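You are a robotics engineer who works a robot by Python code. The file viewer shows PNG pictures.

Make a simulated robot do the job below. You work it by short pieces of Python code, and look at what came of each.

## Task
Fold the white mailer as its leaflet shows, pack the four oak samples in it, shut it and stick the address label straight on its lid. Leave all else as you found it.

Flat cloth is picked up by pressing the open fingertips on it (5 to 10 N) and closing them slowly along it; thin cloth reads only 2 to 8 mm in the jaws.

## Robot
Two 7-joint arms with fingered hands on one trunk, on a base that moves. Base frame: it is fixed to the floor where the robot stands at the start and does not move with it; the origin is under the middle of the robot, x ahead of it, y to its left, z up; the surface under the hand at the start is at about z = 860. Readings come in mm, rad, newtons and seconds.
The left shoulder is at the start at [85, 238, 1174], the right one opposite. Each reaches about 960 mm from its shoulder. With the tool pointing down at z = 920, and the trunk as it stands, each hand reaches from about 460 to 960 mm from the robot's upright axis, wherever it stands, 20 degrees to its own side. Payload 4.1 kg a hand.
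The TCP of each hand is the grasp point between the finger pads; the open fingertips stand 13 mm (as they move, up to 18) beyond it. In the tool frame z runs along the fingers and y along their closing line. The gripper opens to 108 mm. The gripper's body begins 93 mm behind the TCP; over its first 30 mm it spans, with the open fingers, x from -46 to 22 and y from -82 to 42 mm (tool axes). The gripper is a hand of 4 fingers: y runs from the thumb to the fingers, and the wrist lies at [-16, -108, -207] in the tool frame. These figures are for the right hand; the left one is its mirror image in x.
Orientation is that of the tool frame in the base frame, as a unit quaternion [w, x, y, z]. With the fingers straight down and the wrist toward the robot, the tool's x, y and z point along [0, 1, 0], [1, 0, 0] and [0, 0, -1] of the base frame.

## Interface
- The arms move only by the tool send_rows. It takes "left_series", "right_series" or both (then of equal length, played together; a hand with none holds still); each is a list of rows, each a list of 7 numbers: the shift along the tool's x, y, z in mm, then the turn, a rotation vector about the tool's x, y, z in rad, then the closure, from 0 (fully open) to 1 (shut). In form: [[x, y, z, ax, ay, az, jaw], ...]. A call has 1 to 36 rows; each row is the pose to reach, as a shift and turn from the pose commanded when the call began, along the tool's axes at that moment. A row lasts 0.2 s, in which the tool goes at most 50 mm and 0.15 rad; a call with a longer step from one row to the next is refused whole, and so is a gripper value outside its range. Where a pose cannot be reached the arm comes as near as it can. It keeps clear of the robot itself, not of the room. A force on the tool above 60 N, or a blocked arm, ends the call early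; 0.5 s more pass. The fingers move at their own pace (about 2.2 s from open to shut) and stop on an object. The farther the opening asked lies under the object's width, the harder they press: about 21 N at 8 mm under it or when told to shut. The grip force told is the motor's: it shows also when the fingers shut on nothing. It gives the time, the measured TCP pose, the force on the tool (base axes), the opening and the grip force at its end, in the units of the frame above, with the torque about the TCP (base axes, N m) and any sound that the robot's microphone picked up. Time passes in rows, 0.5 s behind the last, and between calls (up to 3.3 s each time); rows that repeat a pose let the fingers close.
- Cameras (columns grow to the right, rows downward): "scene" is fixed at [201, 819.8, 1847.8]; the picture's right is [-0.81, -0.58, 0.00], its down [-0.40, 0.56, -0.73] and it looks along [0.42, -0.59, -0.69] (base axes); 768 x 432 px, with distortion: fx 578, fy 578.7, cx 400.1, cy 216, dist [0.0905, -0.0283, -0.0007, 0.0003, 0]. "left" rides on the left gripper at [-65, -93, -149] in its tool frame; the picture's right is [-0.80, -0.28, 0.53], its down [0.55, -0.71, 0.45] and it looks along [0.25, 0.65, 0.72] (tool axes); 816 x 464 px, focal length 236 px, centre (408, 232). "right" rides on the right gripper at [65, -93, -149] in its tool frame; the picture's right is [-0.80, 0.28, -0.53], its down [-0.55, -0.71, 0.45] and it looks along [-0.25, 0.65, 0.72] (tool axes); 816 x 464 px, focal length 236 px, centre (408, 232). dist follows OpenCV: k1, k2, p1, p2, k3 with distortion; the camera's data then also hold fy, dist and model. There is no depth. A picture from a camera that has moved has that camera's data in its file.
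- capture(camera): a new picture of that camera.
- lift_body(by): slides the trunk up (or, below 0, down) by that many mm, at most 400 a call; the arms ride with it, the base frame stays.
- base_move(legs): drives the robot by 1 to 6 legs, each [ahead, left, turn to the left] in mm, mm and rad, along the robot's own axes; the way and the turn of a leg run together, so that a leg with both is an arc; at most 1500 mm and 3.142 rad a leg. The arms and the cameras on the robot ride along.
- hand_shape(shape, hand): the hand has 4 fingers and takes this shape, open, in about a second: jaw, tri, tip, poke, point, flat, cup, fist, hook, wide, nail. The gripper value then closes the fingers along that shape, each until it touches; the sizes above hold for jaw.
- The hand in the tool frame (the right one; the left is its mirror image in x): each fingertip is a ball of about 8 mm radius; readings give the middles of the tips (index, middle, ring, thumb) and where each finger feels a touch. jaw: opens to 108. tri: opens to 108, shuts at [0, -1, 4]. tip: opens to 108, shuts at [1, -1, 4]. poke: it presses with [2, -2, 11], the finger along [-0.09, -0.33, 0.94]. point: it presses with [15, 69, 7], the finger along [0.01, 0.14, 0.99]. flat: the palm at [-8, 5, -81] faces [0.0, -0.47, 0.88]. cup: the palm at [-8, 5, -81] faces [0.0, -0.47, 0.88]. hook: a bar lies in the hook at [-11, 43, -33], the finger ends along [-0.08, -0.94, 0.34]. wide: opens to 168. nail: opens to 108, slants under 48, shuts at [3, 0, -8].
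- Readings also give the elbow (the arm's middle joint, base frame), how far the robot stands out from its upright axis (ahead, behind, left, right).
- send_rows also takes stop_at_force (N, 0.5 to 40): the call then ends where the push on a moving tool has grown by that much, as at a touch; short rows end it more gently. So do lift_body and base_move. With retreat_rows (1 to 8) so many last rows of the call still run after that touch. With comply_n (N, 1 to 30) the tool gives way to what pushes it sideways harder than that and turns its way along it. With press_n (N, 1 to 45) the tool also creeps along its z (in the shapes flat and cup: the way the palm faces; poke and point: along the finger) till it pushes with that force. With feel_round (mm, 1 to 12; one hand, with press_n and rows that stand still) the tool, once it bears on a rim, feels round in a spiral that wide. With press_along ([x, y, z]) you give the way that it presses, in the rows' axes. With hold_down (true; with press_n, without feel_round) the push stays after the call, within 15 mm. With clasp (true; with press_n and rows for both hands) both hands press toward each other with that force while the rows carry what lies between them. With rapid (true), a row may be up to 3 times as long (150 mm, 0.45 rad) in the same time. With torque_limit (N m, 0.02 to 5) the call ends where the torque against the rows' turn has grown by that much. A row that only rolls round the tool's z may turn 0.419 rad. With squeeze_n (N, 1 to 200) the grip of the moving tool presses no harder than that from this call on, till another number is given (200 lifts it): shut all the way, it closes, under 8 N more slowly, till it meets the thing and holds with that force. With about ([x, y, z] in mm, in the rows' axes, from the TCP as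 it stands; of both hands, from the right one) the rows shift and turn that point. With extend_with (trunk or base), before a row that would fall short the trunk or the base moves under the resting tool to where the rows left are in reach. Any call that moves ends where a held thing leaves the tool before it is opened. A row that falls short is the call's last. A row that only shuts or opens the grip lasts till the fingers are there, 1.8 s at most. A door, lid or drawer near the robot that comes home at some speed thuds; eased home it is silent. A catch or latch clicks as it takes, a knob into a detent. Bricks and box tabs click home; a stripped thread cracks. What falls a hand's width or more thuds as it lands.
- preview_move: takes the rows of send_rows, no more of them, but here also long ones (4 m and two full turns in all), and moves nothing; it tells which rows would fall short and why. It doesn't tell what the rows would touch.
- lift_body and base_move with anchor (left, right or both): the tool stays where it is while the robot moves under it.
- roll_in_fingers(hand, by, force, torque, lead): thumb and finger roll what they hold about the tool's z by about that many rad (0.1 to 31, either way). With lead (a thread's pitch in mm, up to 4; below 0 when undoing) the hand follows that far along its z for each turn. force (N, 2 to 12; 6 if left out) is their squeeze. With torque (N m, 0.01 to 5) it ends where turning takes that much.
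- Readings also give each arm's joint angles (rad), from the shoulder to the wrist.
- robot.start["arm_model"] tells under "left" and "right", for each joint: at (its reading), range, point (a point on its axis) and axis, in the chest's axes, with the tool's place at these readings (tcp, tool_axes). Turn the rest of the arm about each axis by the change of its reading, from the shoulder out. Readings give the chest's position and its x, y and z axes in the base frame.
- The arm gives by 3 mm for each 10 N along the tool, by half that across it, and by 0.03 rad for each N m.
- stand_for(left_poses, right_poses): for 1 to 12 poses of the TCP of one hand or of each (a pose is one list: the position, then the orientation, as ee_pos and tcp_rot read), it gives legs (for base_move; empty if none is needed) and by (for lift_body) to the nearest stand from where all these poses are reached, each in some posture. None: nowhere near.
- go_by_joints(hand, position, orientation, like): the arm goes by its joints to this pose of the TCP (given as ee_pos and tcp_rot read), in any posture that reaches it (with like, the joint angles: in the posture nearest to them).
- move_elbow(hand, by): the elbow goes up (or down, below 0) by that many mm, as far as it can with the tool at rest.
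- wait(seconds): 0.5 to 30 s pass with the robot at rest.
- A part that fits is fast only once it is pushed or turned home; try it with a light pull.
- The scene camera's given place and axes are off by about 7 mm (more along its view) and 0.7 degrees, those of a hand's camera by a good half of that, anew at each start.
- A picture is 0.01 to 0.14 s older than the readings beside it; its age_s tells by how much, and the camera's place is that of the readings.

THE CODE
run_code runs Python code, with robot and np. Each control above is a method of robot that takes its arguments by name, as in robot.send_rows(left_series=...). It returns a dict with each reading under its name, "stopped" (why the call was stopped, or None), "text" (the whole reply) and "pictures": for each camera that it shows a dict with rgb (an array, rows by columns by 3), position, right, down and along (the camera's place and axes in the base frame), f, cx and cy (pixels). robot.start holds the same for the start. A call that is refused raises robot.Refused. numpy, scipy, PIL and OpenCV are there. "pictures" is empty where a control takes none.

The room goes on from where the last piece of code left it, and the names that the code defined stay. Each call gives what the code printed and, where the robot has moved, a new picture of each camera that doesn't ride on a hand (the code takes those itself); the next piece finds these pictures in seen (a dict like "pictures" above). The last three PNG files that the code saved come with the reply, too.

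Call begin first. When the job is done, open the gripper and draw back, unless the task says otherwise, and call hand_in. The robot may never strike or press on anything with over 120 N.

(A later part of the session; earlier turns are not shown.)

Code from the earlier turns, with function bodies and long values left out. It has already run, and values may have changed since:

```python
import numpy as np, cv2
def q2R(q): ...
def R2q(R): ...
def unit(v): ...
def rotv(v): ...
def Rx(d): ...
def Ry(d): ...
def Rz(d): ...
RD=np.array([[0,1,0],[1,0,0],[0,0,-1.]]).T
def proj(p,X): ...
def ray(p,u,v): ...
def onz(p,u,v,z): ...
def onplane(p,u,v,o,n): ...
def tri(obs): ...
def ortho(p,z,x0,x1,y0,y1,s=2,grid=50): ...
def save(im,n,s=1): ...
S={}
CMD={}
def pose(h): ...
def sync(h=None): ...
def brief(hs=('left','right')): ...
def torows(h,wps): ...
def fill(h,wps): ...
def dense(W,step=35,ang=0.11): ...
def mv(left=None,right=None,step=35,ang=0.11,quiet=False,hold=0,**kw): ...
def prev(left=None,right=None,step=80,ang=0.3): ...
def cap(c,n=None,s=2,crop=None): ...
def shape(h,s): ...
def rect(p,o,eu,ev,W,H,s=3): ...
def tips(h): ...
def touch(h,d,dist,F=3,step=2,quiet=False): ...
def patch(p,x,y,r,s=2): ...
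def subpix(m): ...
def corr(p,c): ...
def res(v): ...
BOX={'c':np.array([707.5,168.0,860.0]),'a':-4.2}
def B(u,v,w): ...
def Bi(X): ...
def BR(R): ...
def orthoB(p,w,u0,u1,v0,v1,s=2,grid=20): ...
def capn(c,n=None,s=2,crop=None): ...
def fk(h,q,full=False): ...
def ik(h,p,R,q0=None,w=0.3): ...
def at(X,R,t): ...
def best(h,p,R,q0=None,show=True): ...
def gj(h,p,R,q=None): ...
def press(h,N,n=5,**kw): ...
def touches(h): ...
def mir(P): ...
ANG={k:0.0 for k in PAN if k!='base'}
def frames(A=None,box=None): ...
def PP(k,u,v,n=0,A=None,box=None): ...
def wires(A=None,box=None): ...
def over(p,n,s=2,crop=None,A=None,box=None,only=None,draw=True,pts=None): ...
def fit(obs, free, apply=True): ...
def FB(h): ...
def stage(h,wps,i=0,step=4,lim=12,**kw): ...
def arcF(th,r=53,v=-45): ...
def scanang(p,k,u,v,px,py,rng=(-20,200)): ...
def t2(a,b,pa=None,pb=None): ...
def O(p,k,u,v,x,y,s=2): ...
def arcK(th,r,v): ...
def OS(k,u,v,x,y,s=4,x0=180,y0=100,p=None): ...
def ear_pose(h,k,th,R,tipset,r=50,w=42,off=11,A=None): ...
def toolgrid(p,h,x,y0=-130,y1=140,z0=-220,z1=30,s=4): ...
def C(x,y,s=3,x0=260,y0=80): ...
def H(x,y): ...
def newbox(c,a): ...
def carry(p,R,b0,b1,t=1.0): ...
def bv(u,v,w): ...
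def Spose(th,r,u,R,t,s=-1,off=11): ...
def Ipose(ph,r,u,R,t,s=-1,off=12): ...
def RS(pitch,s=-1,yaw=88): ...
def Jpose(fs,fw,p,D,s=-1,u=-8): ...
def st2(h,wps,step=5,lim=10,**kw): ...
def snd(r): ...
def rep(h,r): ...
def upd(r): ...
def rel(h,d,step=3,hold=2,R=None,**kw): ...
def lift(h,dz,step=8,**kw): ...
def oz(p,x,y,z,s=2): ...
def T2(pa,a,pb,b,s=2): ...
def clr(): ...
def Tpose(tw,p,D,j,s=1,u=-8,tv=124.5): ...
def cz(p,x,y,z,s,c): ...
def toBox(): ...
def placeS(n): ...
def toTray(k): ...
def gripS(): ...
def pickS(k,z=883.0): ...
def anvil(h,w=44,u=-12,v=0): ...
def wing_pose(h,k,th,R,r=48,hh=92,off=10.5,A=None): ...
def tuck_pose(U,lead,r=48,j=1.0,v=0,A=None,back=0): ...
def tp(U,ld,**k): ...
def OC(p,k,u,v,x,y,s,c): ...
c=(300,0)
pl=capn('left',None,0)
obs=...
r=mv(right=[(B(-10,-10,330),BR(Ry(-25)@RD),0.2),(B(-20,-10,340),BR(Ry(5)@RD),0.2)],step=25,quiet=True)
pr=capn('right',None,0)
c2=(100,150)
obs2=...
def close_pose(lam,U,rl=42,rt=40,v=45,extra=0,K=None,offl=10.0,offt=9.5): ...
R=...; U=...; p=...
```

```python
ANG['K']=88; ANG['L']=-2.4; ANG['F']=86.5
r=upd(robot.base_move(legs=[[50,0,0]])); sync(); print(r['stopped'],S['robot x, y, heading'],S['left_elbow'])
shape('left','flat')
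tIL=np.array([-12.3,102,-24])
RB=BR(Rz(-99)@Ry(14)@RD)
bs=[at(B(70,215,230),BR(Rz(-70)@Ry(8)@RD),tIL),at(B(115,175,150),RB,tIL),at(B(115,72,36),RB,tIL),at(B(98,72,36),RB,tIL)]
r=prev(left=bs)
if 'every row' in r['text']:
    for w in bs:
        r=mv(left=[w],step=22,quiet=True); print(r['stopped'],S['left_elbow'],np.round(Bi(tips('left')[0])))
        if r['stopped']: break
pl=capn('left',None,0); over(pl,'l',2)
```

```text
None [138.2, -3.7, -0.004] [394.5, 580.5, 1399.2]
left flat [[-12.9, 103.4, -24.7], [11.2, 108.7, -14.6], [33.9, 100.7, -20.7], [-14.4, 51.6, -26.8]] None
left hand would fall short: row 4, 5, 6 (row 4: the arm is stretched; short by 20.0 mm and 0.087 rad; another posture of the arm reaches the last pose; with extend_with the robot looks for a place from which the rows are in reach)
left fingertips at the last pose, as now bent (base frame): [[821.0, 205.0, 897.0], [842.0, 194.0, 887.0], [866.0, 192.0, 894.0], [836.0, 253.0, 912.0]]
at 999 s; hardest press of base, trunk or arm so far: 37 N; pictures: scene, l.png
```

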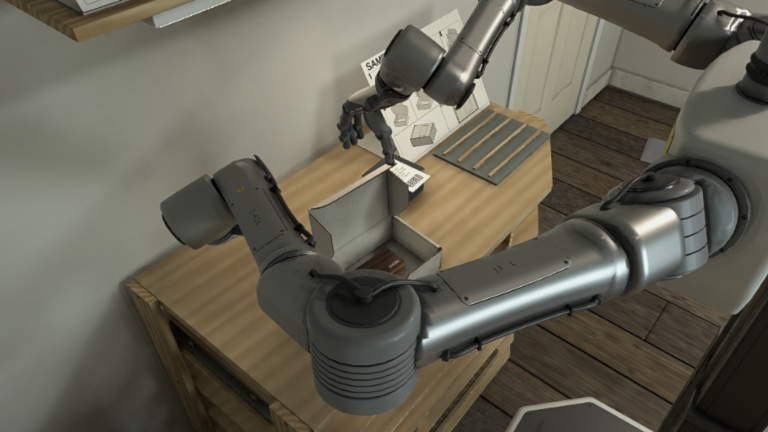

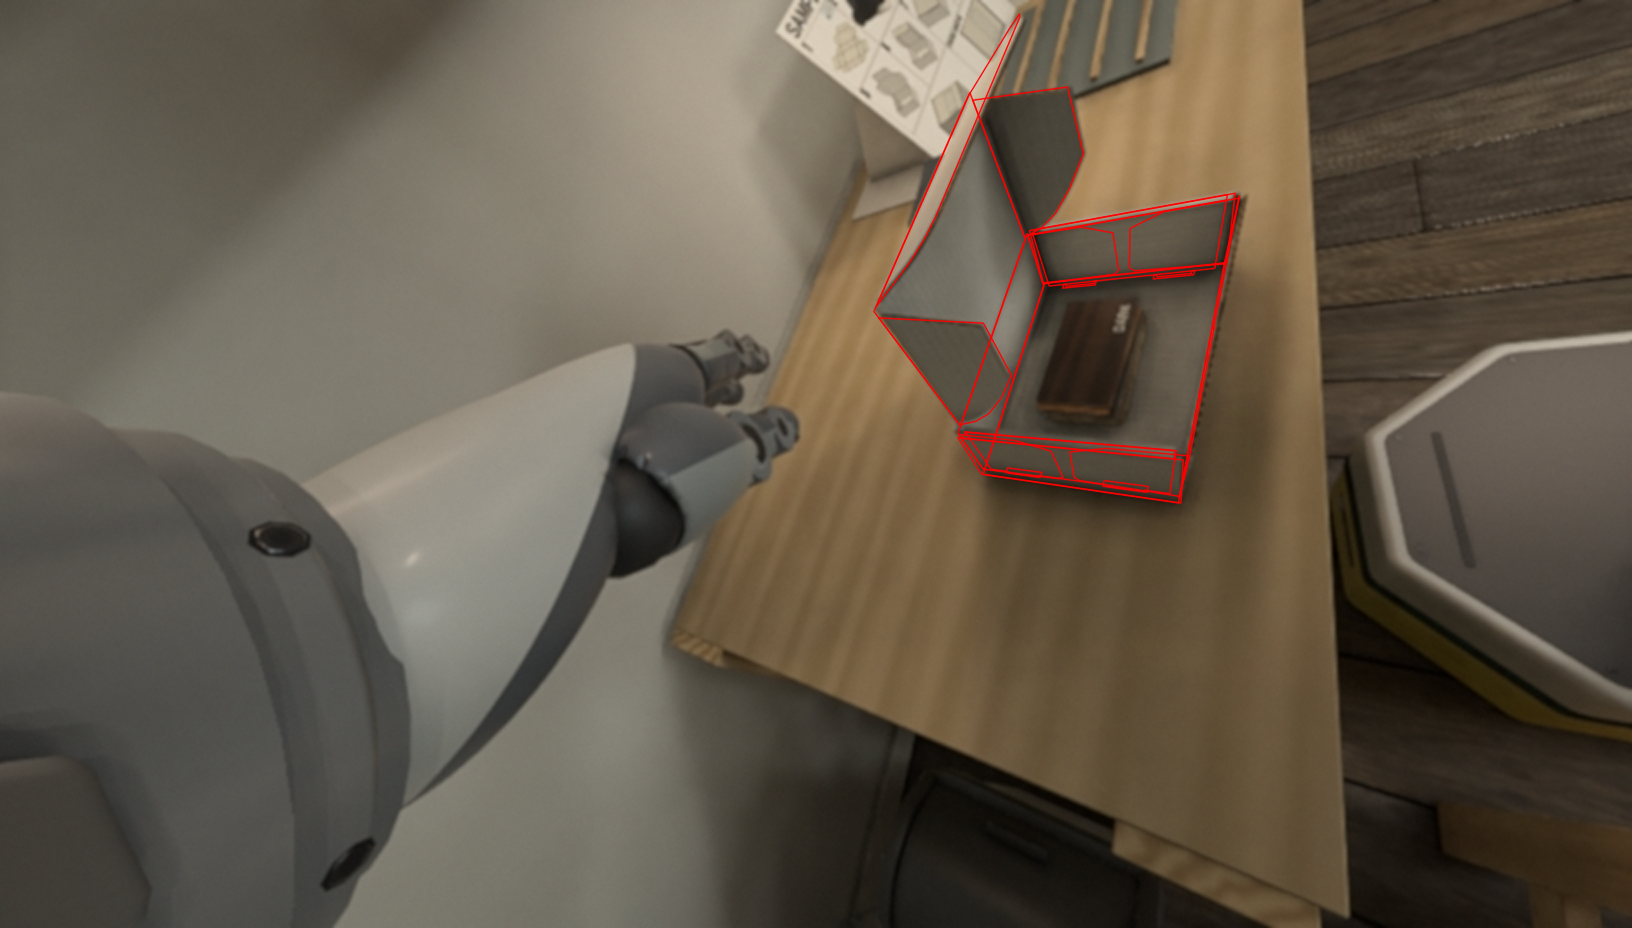

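```python
r=upd(robot.lift_body(by=-50)); sync(); print(r['stopped'],S['left_elbow'],S['chest position'],np.round(Bi(tips('left'))),np.round(Bi(tips('right'))))
RB=BR(Rz(-97)@Ry(16)@RD)
bs=[at(B(95,175,230),BR(Rz(-80)@Ry(12)@RD),tIL),at(B(108,120,130),RB,tIL),at(B(104,72,36),RB,tIL),at(B(96,72,36),RB,tIL)]
r=prev(left=bs)
if 'every row' in r['text']:
    for w in bs:
        r=mv(left=[w],step=22,quiet=True); print(r['stopped'],S['left_elbow'],np.round(Bi(tips('left')[0])),S['left_force'])
        if r['stopped']: break
pl=capn('left',None,0); over(pl,'l',2)
```

```text
None [393.0, 579.2, 1350.6] [143.1, 3.2, 1302.6] [[ 87. 192. 236.]
 [113. 202. 232.]
 [122. 226. 235.]
 [ 50. 226. 241.]] [[ 77.   7. 283.]
 [ 77. -11. 283.]
 [ 78. -28. 286.]
 [-24.  -8. 292.]]
every row is in reach
left fingertips at the last pose, as now bent (base frame): [[820.0, 204.0, 897.0], [840.0, 189.0, 889.0], [866.0, 190.0, 896.0], [833.0, 250.0, 915.0]]
None [514.1, 495.1, 1329.7] [ 96. 172. 231.] [0.1, -0.2, -0.2]
None [565.8, 421.4, 1278.0] [106. 117. 131.] [-1.2, -0.2, 0.3]
None [563.6, 405.0, 1232.8] [101.  72.  39.] [-0.4, -0.3, 1.1]
None [563.2, 406.3, 1230.2] [94. 68. 36.] [-0.2, 0.3, 0.6]
at 1006 s; hardest press of base, trunk or arm so far: 37 N; pictures: scene, l.png
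```

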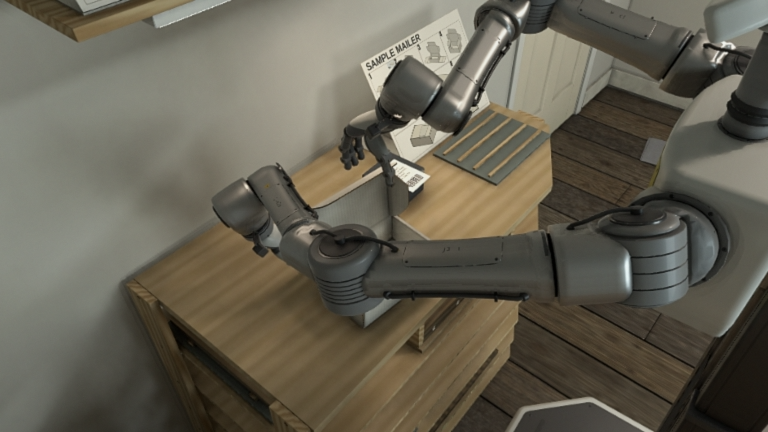

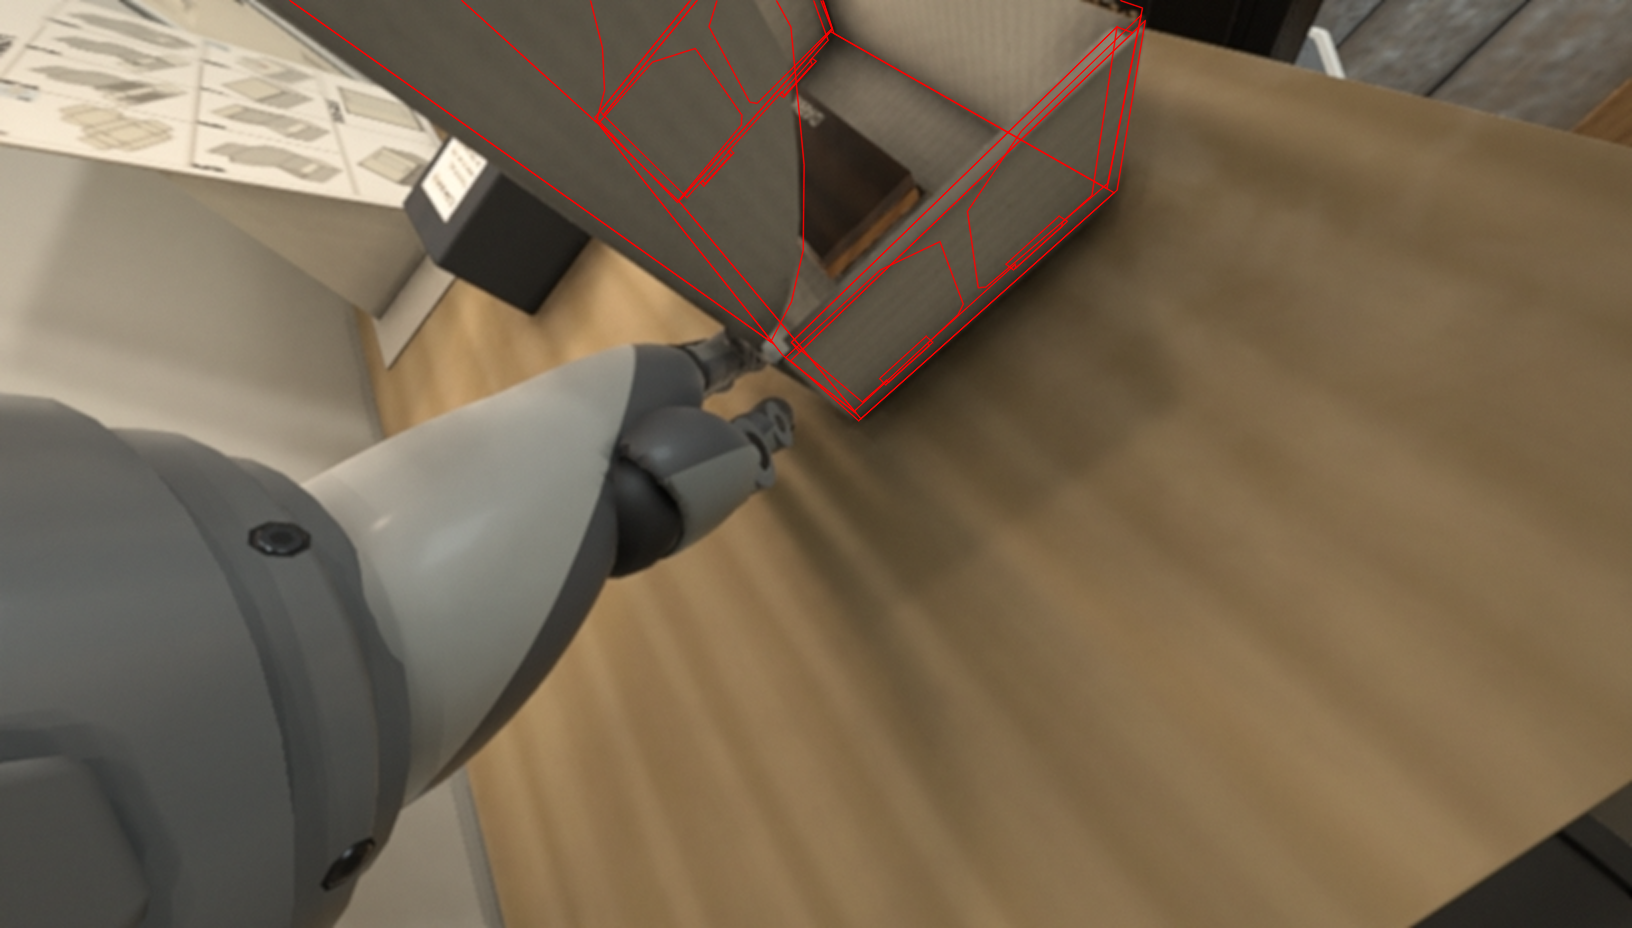

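```python
for i in range(4):
    r=rel('left',bv(-2,0,0),step=2); print(np.round(Bi(tips('left')[0]),1),touches('left'),S['left_force'])
    if touches('left') and i>0 or Bi(tips('left')[0])[0]<87: break
CP=[(90,82,14),(79,83,22),(66,85,32),(53,87,40),(41,91,42),(31,98,42)]
WC=[close_pose(l,U,rl,rt=42,v=42) for l,U,rl in CP]
st=(WC[0][0]+[0,0,42],WC[0][1],WC[0][2]-0.08)
for p,R,j in [st]+WC: print(np.round(p),round(j,2),'wrist',np.round(p+R@np.array([-16,-108,-207])),'thumb',np.round(Bi(p+R@np.array([0,-61+52*j,3]))),'fing',np.round(Bi(p+R@np.array([0,61.5-53.5*j,4]))))
mid=(B(50,20,300),st[1],st[2])
r=prev(right=[mid,st]+WC)
```

```text
[91.4 69.3 37. ] None [-0.1, -0.4, 0.2]
[89.6 70.  35.2] None [-0.6, 0.3, -0.1]
[90.1 67.2 37.1] [[82.9, 90.2, 78.2], None, None, None] [1.1, 0.4, -0.4]
[ 783.  183. 1124.] 0.53 wrist [ 791.  165. 1357.] thumb [ 33.  42. 278.] fing [ 90.  42. 244.]
[ 783.  183. 1082.] 0.61 wrist [ 791.  165. 1315.] thumb [ 37.  42. 234.] fing [ 86.  42. 204.]
[ 756.  187. 1072.] 0.57 wrist [ 743.  173. 1305.] thumb [  7.  42. 222.] fing [ 63.  42. 195.]
[ 729.  192. 1054.] 0.52 wrist [ 686.  183. 1284.] thumb [-25.  42. 201.] fing [ 40.  42. 180.]
[ 707.  196. 1032.] 0.47 wrist [ 628.  193. 1252.] thumb [-50.  42. 174.] fing [ 22.  42. 163.]
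[ 690.  198. 1009.] 0.47 wrist [ 564.  204. 1206.] thumb [-67.  42. 143.] fing [  6.  42. 148.]
[681. 200. 988.] 0.5 wrist [ 513.  212. 1150.] thumb [-72.  42. 114.] fing [ -6.  42. 135.]
every row is in reach
right fingertips at the last pose, as now bent (base frame): [[731.0, 200.0, 998.0], [728.0, 181.0, 998.0], [724.0, 165.0, 1002.0], [633.0, 202.0, 967.0]]
at 1009 s; hardest press of base, trunk or arm so far: 37 N; pictures: scene
```

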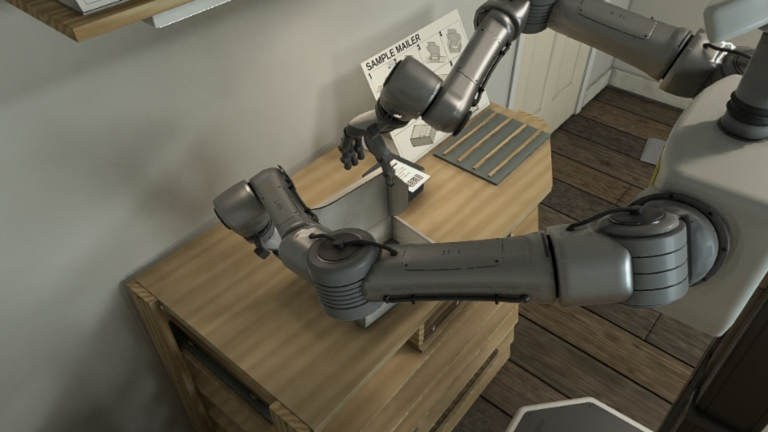

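```python
RB=BR(Rz(-105)@Ry(16)@RD)
tI=np.array(S['left_fingertips'][0])
w=at(B(89,58,40),RB,tI)
r=prev(left=[w])
if 'every row' in r['text']:
    r=mv(left=[w],step=4,ang=0.04,hold=2,quiet=True); print(np.round(Bi(tips('left')[0]),1),touches('left'),S['left_force'],S['left_elbow'])
    for i in range(3):
        if touches('left'): break
        r=rel('left',bv(-1.5,0,0),step=2); print(np.round(Bi(tips('left')[0]),1),touches('left'),S['left_force'])
WC=[close_pose(l,U,rl,rt=42,v=52) for l,U,rl in CP]
st=(WC[0][0]+bv(2,0,42),WC[0][1],WC[0][2]-0.08)
mid=(B(50,30,300),st[1],st[2])
r=prev(right=[mid,st]+WC)
if 'every row' in r['text']: r=mv(right=[mid,st],step=15,hold=2)
print(np.round(Bi(tips('right'))))
pl=capn('left',None,0); over(pl,'l',2); pr=capn('right',None,0); over(pr,'r',2)
```

```text
every row is in reach
left fingertips at the last pose, as now bent (base frame): [[811.0, 195.0, 901.0], [829.0, 178.0, 892.0], [854.0, 176.0, 900.0], [830.0, 240.0, 917.0]]
[89.7 58.4 41.1] None [0.4, 0.3, -0.6] [570.5, 390.0, 1227.4]
[87.4 59.8 39.5] None [1.1, 0.0, -0.6]
[87.1 60.6 39. ] [[81.0, 68.3, 56.5], None, None, None] [1.2, -0.3, -0.4]
every row is in reach
right fingertips at the last pose, as now bent (base frame): [[733.0, 210.0, 998.0], [730.0, 191.0, 998.0], [726.0, 175.0, 1002.0], [635.0, 212.0, 967.0]]
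right p [ 787.2  191.7 1121.7] F [0.4, -0.7, -0.2] M [-0.01, 0.02, 0.02] w 50.8 g 0.1 cmd-err [-0.8  0.7  1.9] 0.007
  | right joints allow a turn about the tool's z of: [0.349, -1.047] / hardest press of base, trunk or arm so far: 37 N / stops so far: 1
[[ 93.  60. 242.]
 [ 93.  42. 241.]
 [ 96.  24. 244.]
 [ 36.  48. 276.]]
at 1015 s; hardest press of base, trunk or arm so far: 37 N; pictures: scene, l.png, r.png
```

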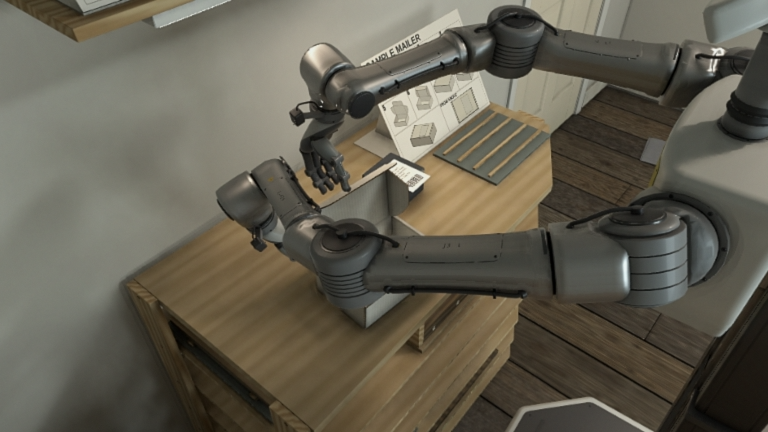

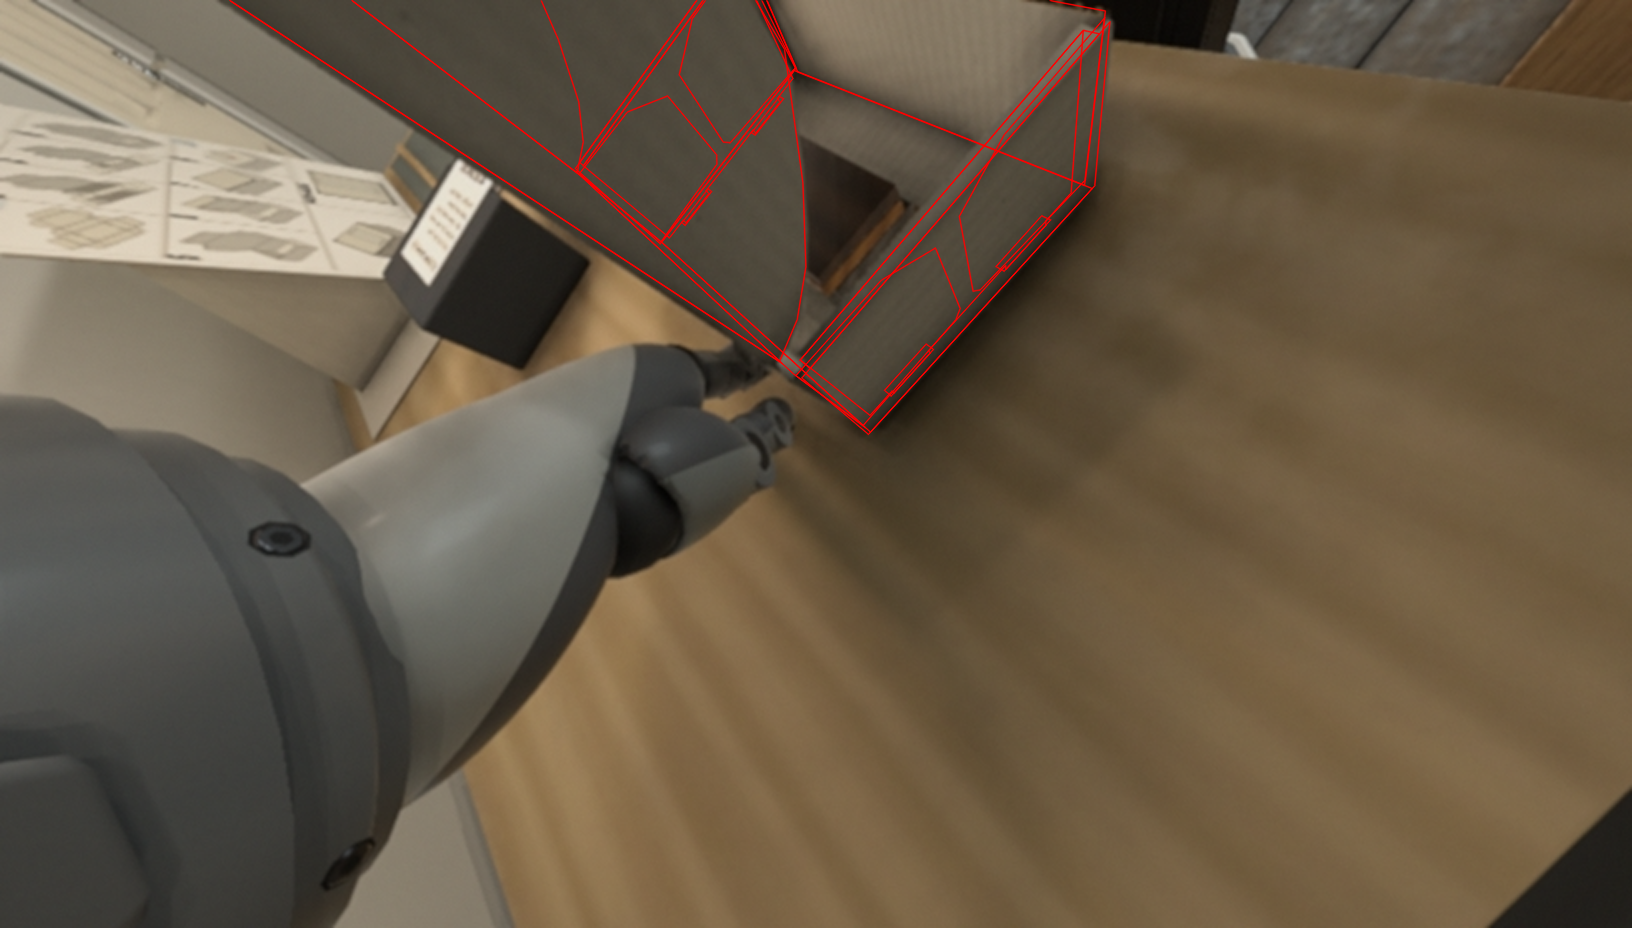

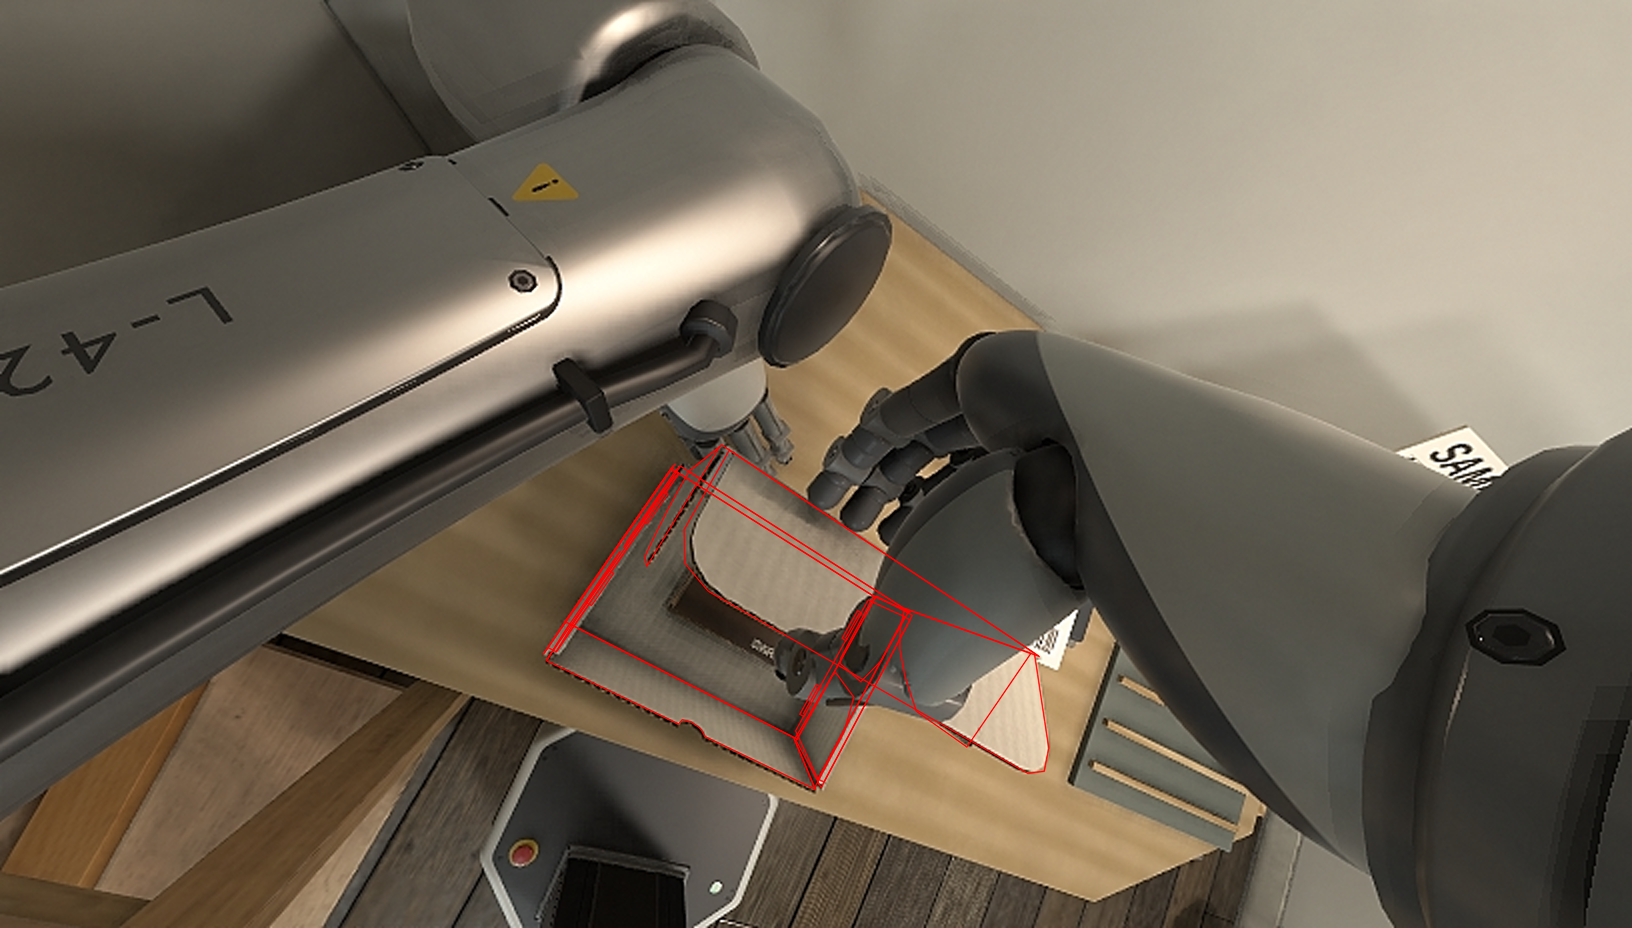

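```python
def st3(w,step=5):
    r=mv(right=[w],step=step,ang=0.08,hold=2,quiet=True); T=Bi(tips('right'))
    print('mid',np.round(T[1]),'th',np.round(T[3]),'F',FB('right'),touches('right'),'| L',FB('left'),r['stopped'] or '')
    return not r['stopped'] and np.linalg.norm(S['right_force'])<12
ok=st3((st[0]+bv(11,0,-6),st[1],st[2])) and st3((WC[0][0]+bv(9,0,14),WC[0][1],WC[0][2]-0.04)) and st3(WC[0]) and st3(WC[1])
pr=capn('right',None,0); over(pr,'r0',2,A={'L':180-79-88,'U':83})
ok=ok and st3(WC[2])
pl=capn('left',None,0); over(pl,'l',2,A={'L':180-66-88,'U':85}); pr=capn('right',None,0); over(pr,'r',2,A={'L':180-66-88,'U':85})
```

```text
mid [101.  43. 239.] th [ 45.  51. 273.] F [-0.3  0.   0.3] None | L [-0.4  0.2  0.9] 
mid [ 98.  40. 216.] th [ 43.  47. 249.] F [ 1.  -0.9 -0.5] [None, None, None, [33.2, 50.9, 241.9]] | L [ 0.1 -1.   0.3] stopped in row 7 (right hand): the held thing left the tool; the commanded pose is now the measured one
at 1018 s; hardest press of base, trunk or arm so far: 37 N; pictures: scene, r0.png, l.png, r.png
```

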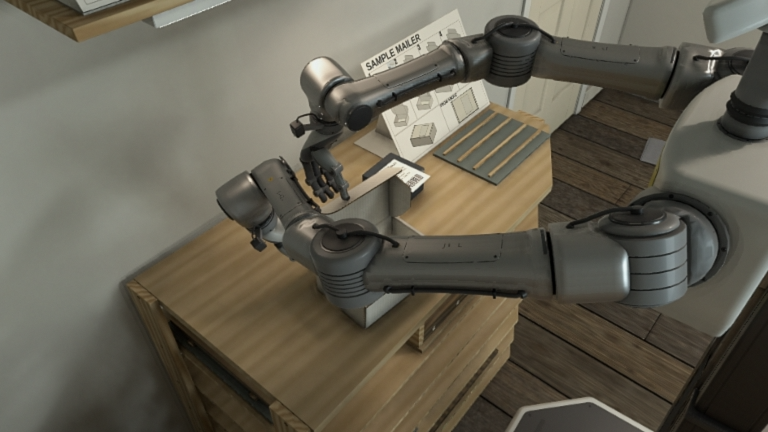

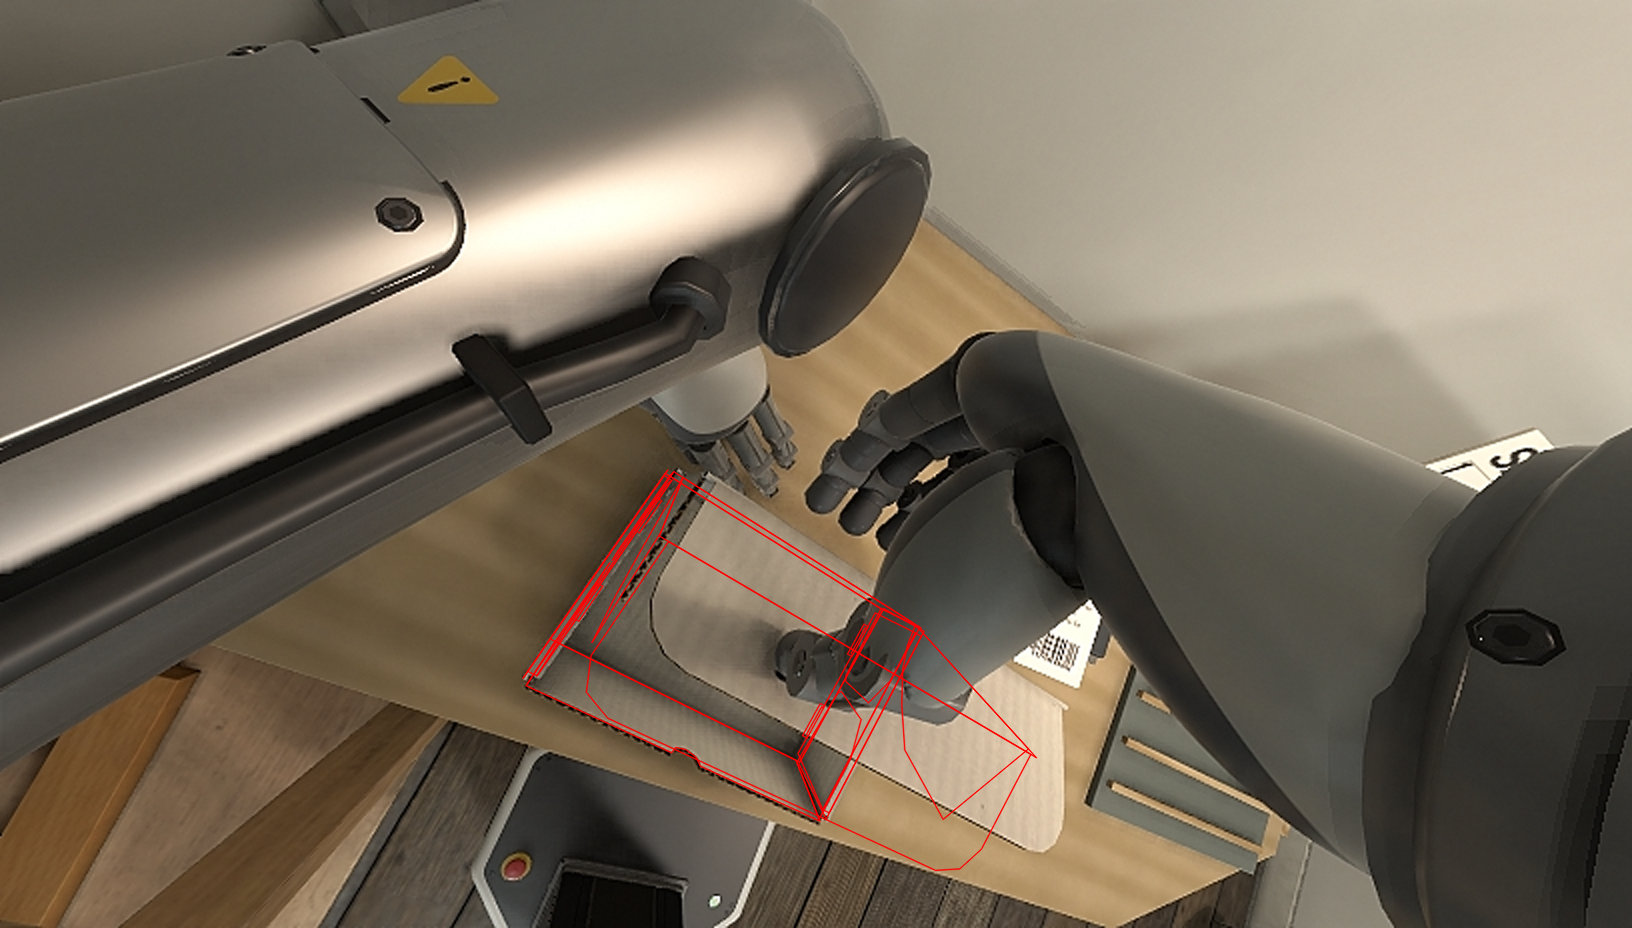

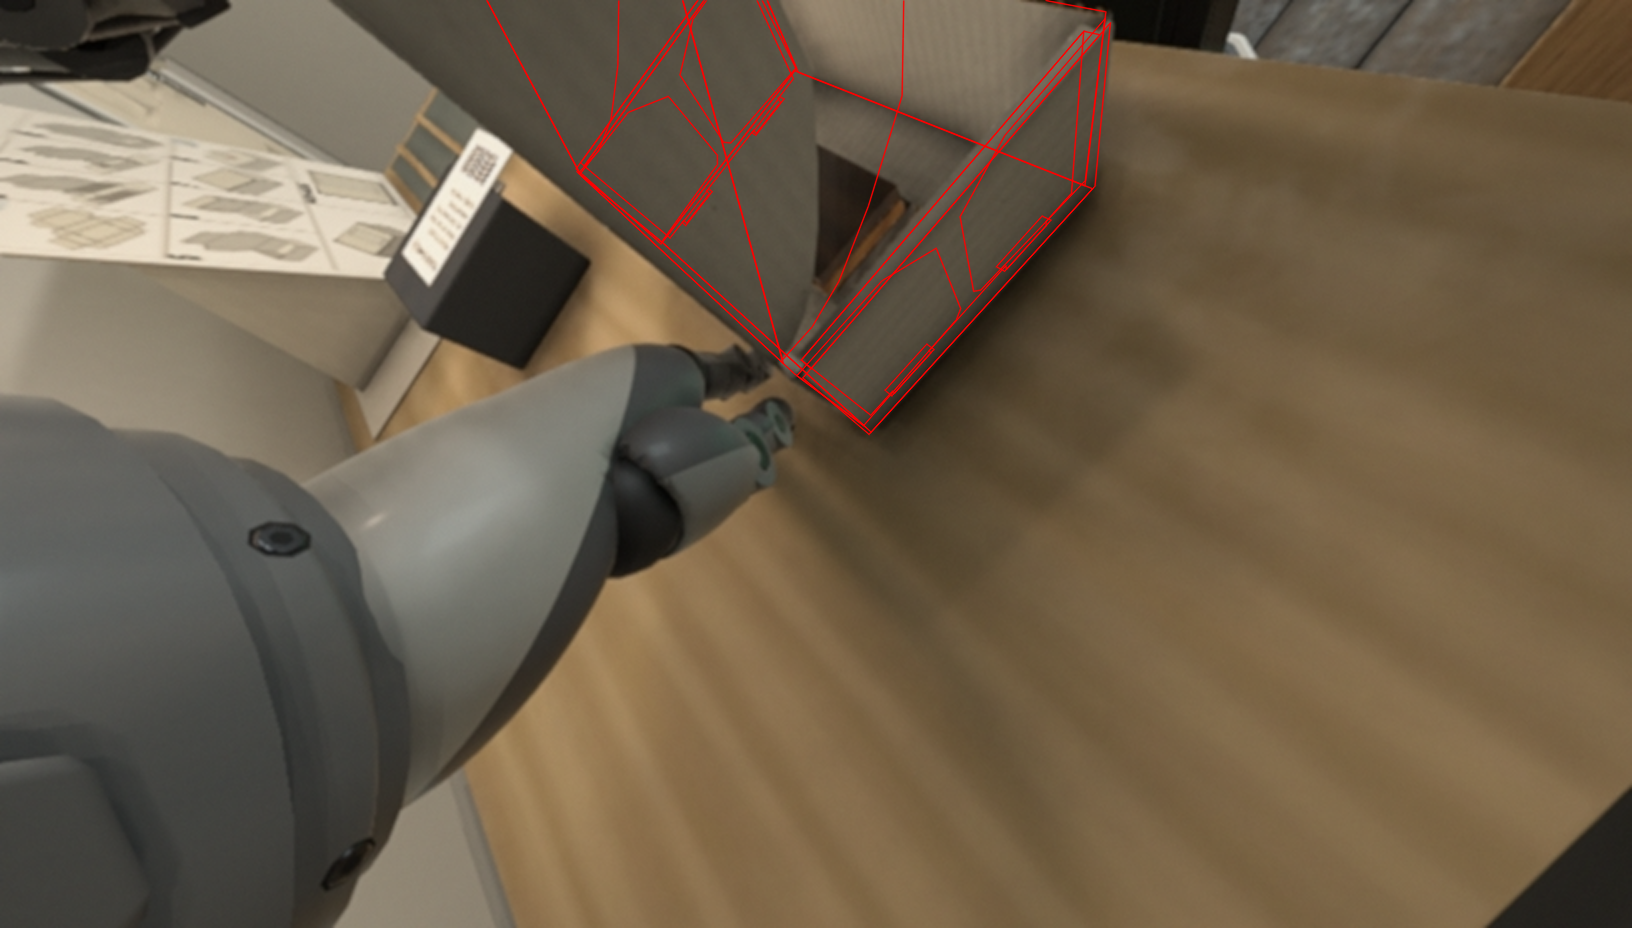

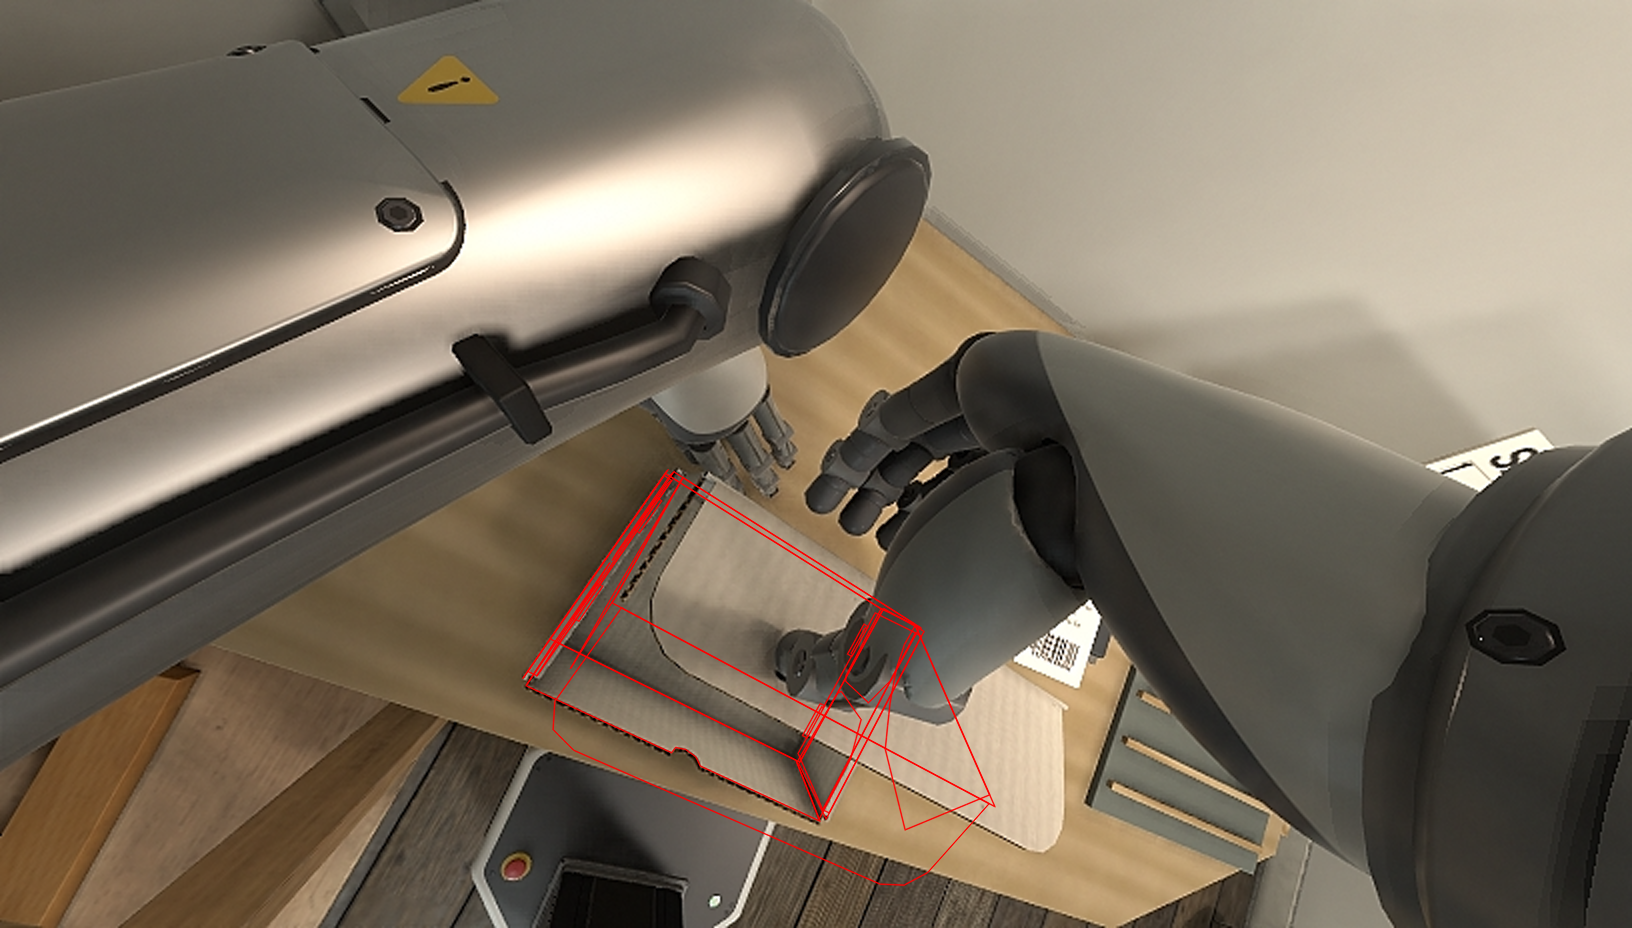

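```python
def st3(w,step=5):
    for k in range(4):
        r=mv(right=[w],step=step,ang=0.08,hold=2,quiet=True)
        if not (r['stopped'] and 'held thing' in r['stopped']): break
    T=Bi(tips('right'))
    print('mid',np.round(T[1]),'th',np.round(T[3]),'F',FB('right'),'w',S['right_width'],touches('right'),'| L',FB('left'),r['stopped'] or '')
    return not r['stopped'] and np.linalg.norm(S['right_force'])<12
w0=close_pose(85,74,14,rt=44,v=52)
ok=st3((WC[0][0]+bv(-6,0,4),WC[0][1],WC[0][2]-0.03)) and st3(WC[1])
pr=capn('right',None,0); over(pr,'r0',2,A={'L':180-79-88,'U':83})
ok=ok and st3(WC[2])
pl=capn('left',None,0); over(pl,'l',2,A={'L':180-66-88,'U':85}); pr=capn('right',None,0); over(pr,'r',2,A={'L':180-66-88,'U':85})
```

```text
mid [ 82.  40. 206.] th [ 28.  47. 238.] F [ 0.2 -0.6  1.7] w 47.0 [None, None, None, [20.2, 51.2, 232.1]] | L [ 0.3 -1.2 -0.5] 
mid [ 62.  41. 197.] th [  5.  48. 223.] F [-0.8  0.6  2.5] w 46.3 [None, None, None, [2.4, 50.7, 216.4]] | L [-0.3 -0.   0.3] 
mid [ 38.  42. 181.] th [-27.  49. 203.] F [0.  0.4 2.9] w 52.3 [None, None, None, [-24.4, 49.3, 195.7]] | L [-0.2 -0.5 -0.9]
at 1023 s; hardest press of base, trunk or arm so far: 37 N; pictures: scene, r0.png, l.png, r.png
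```

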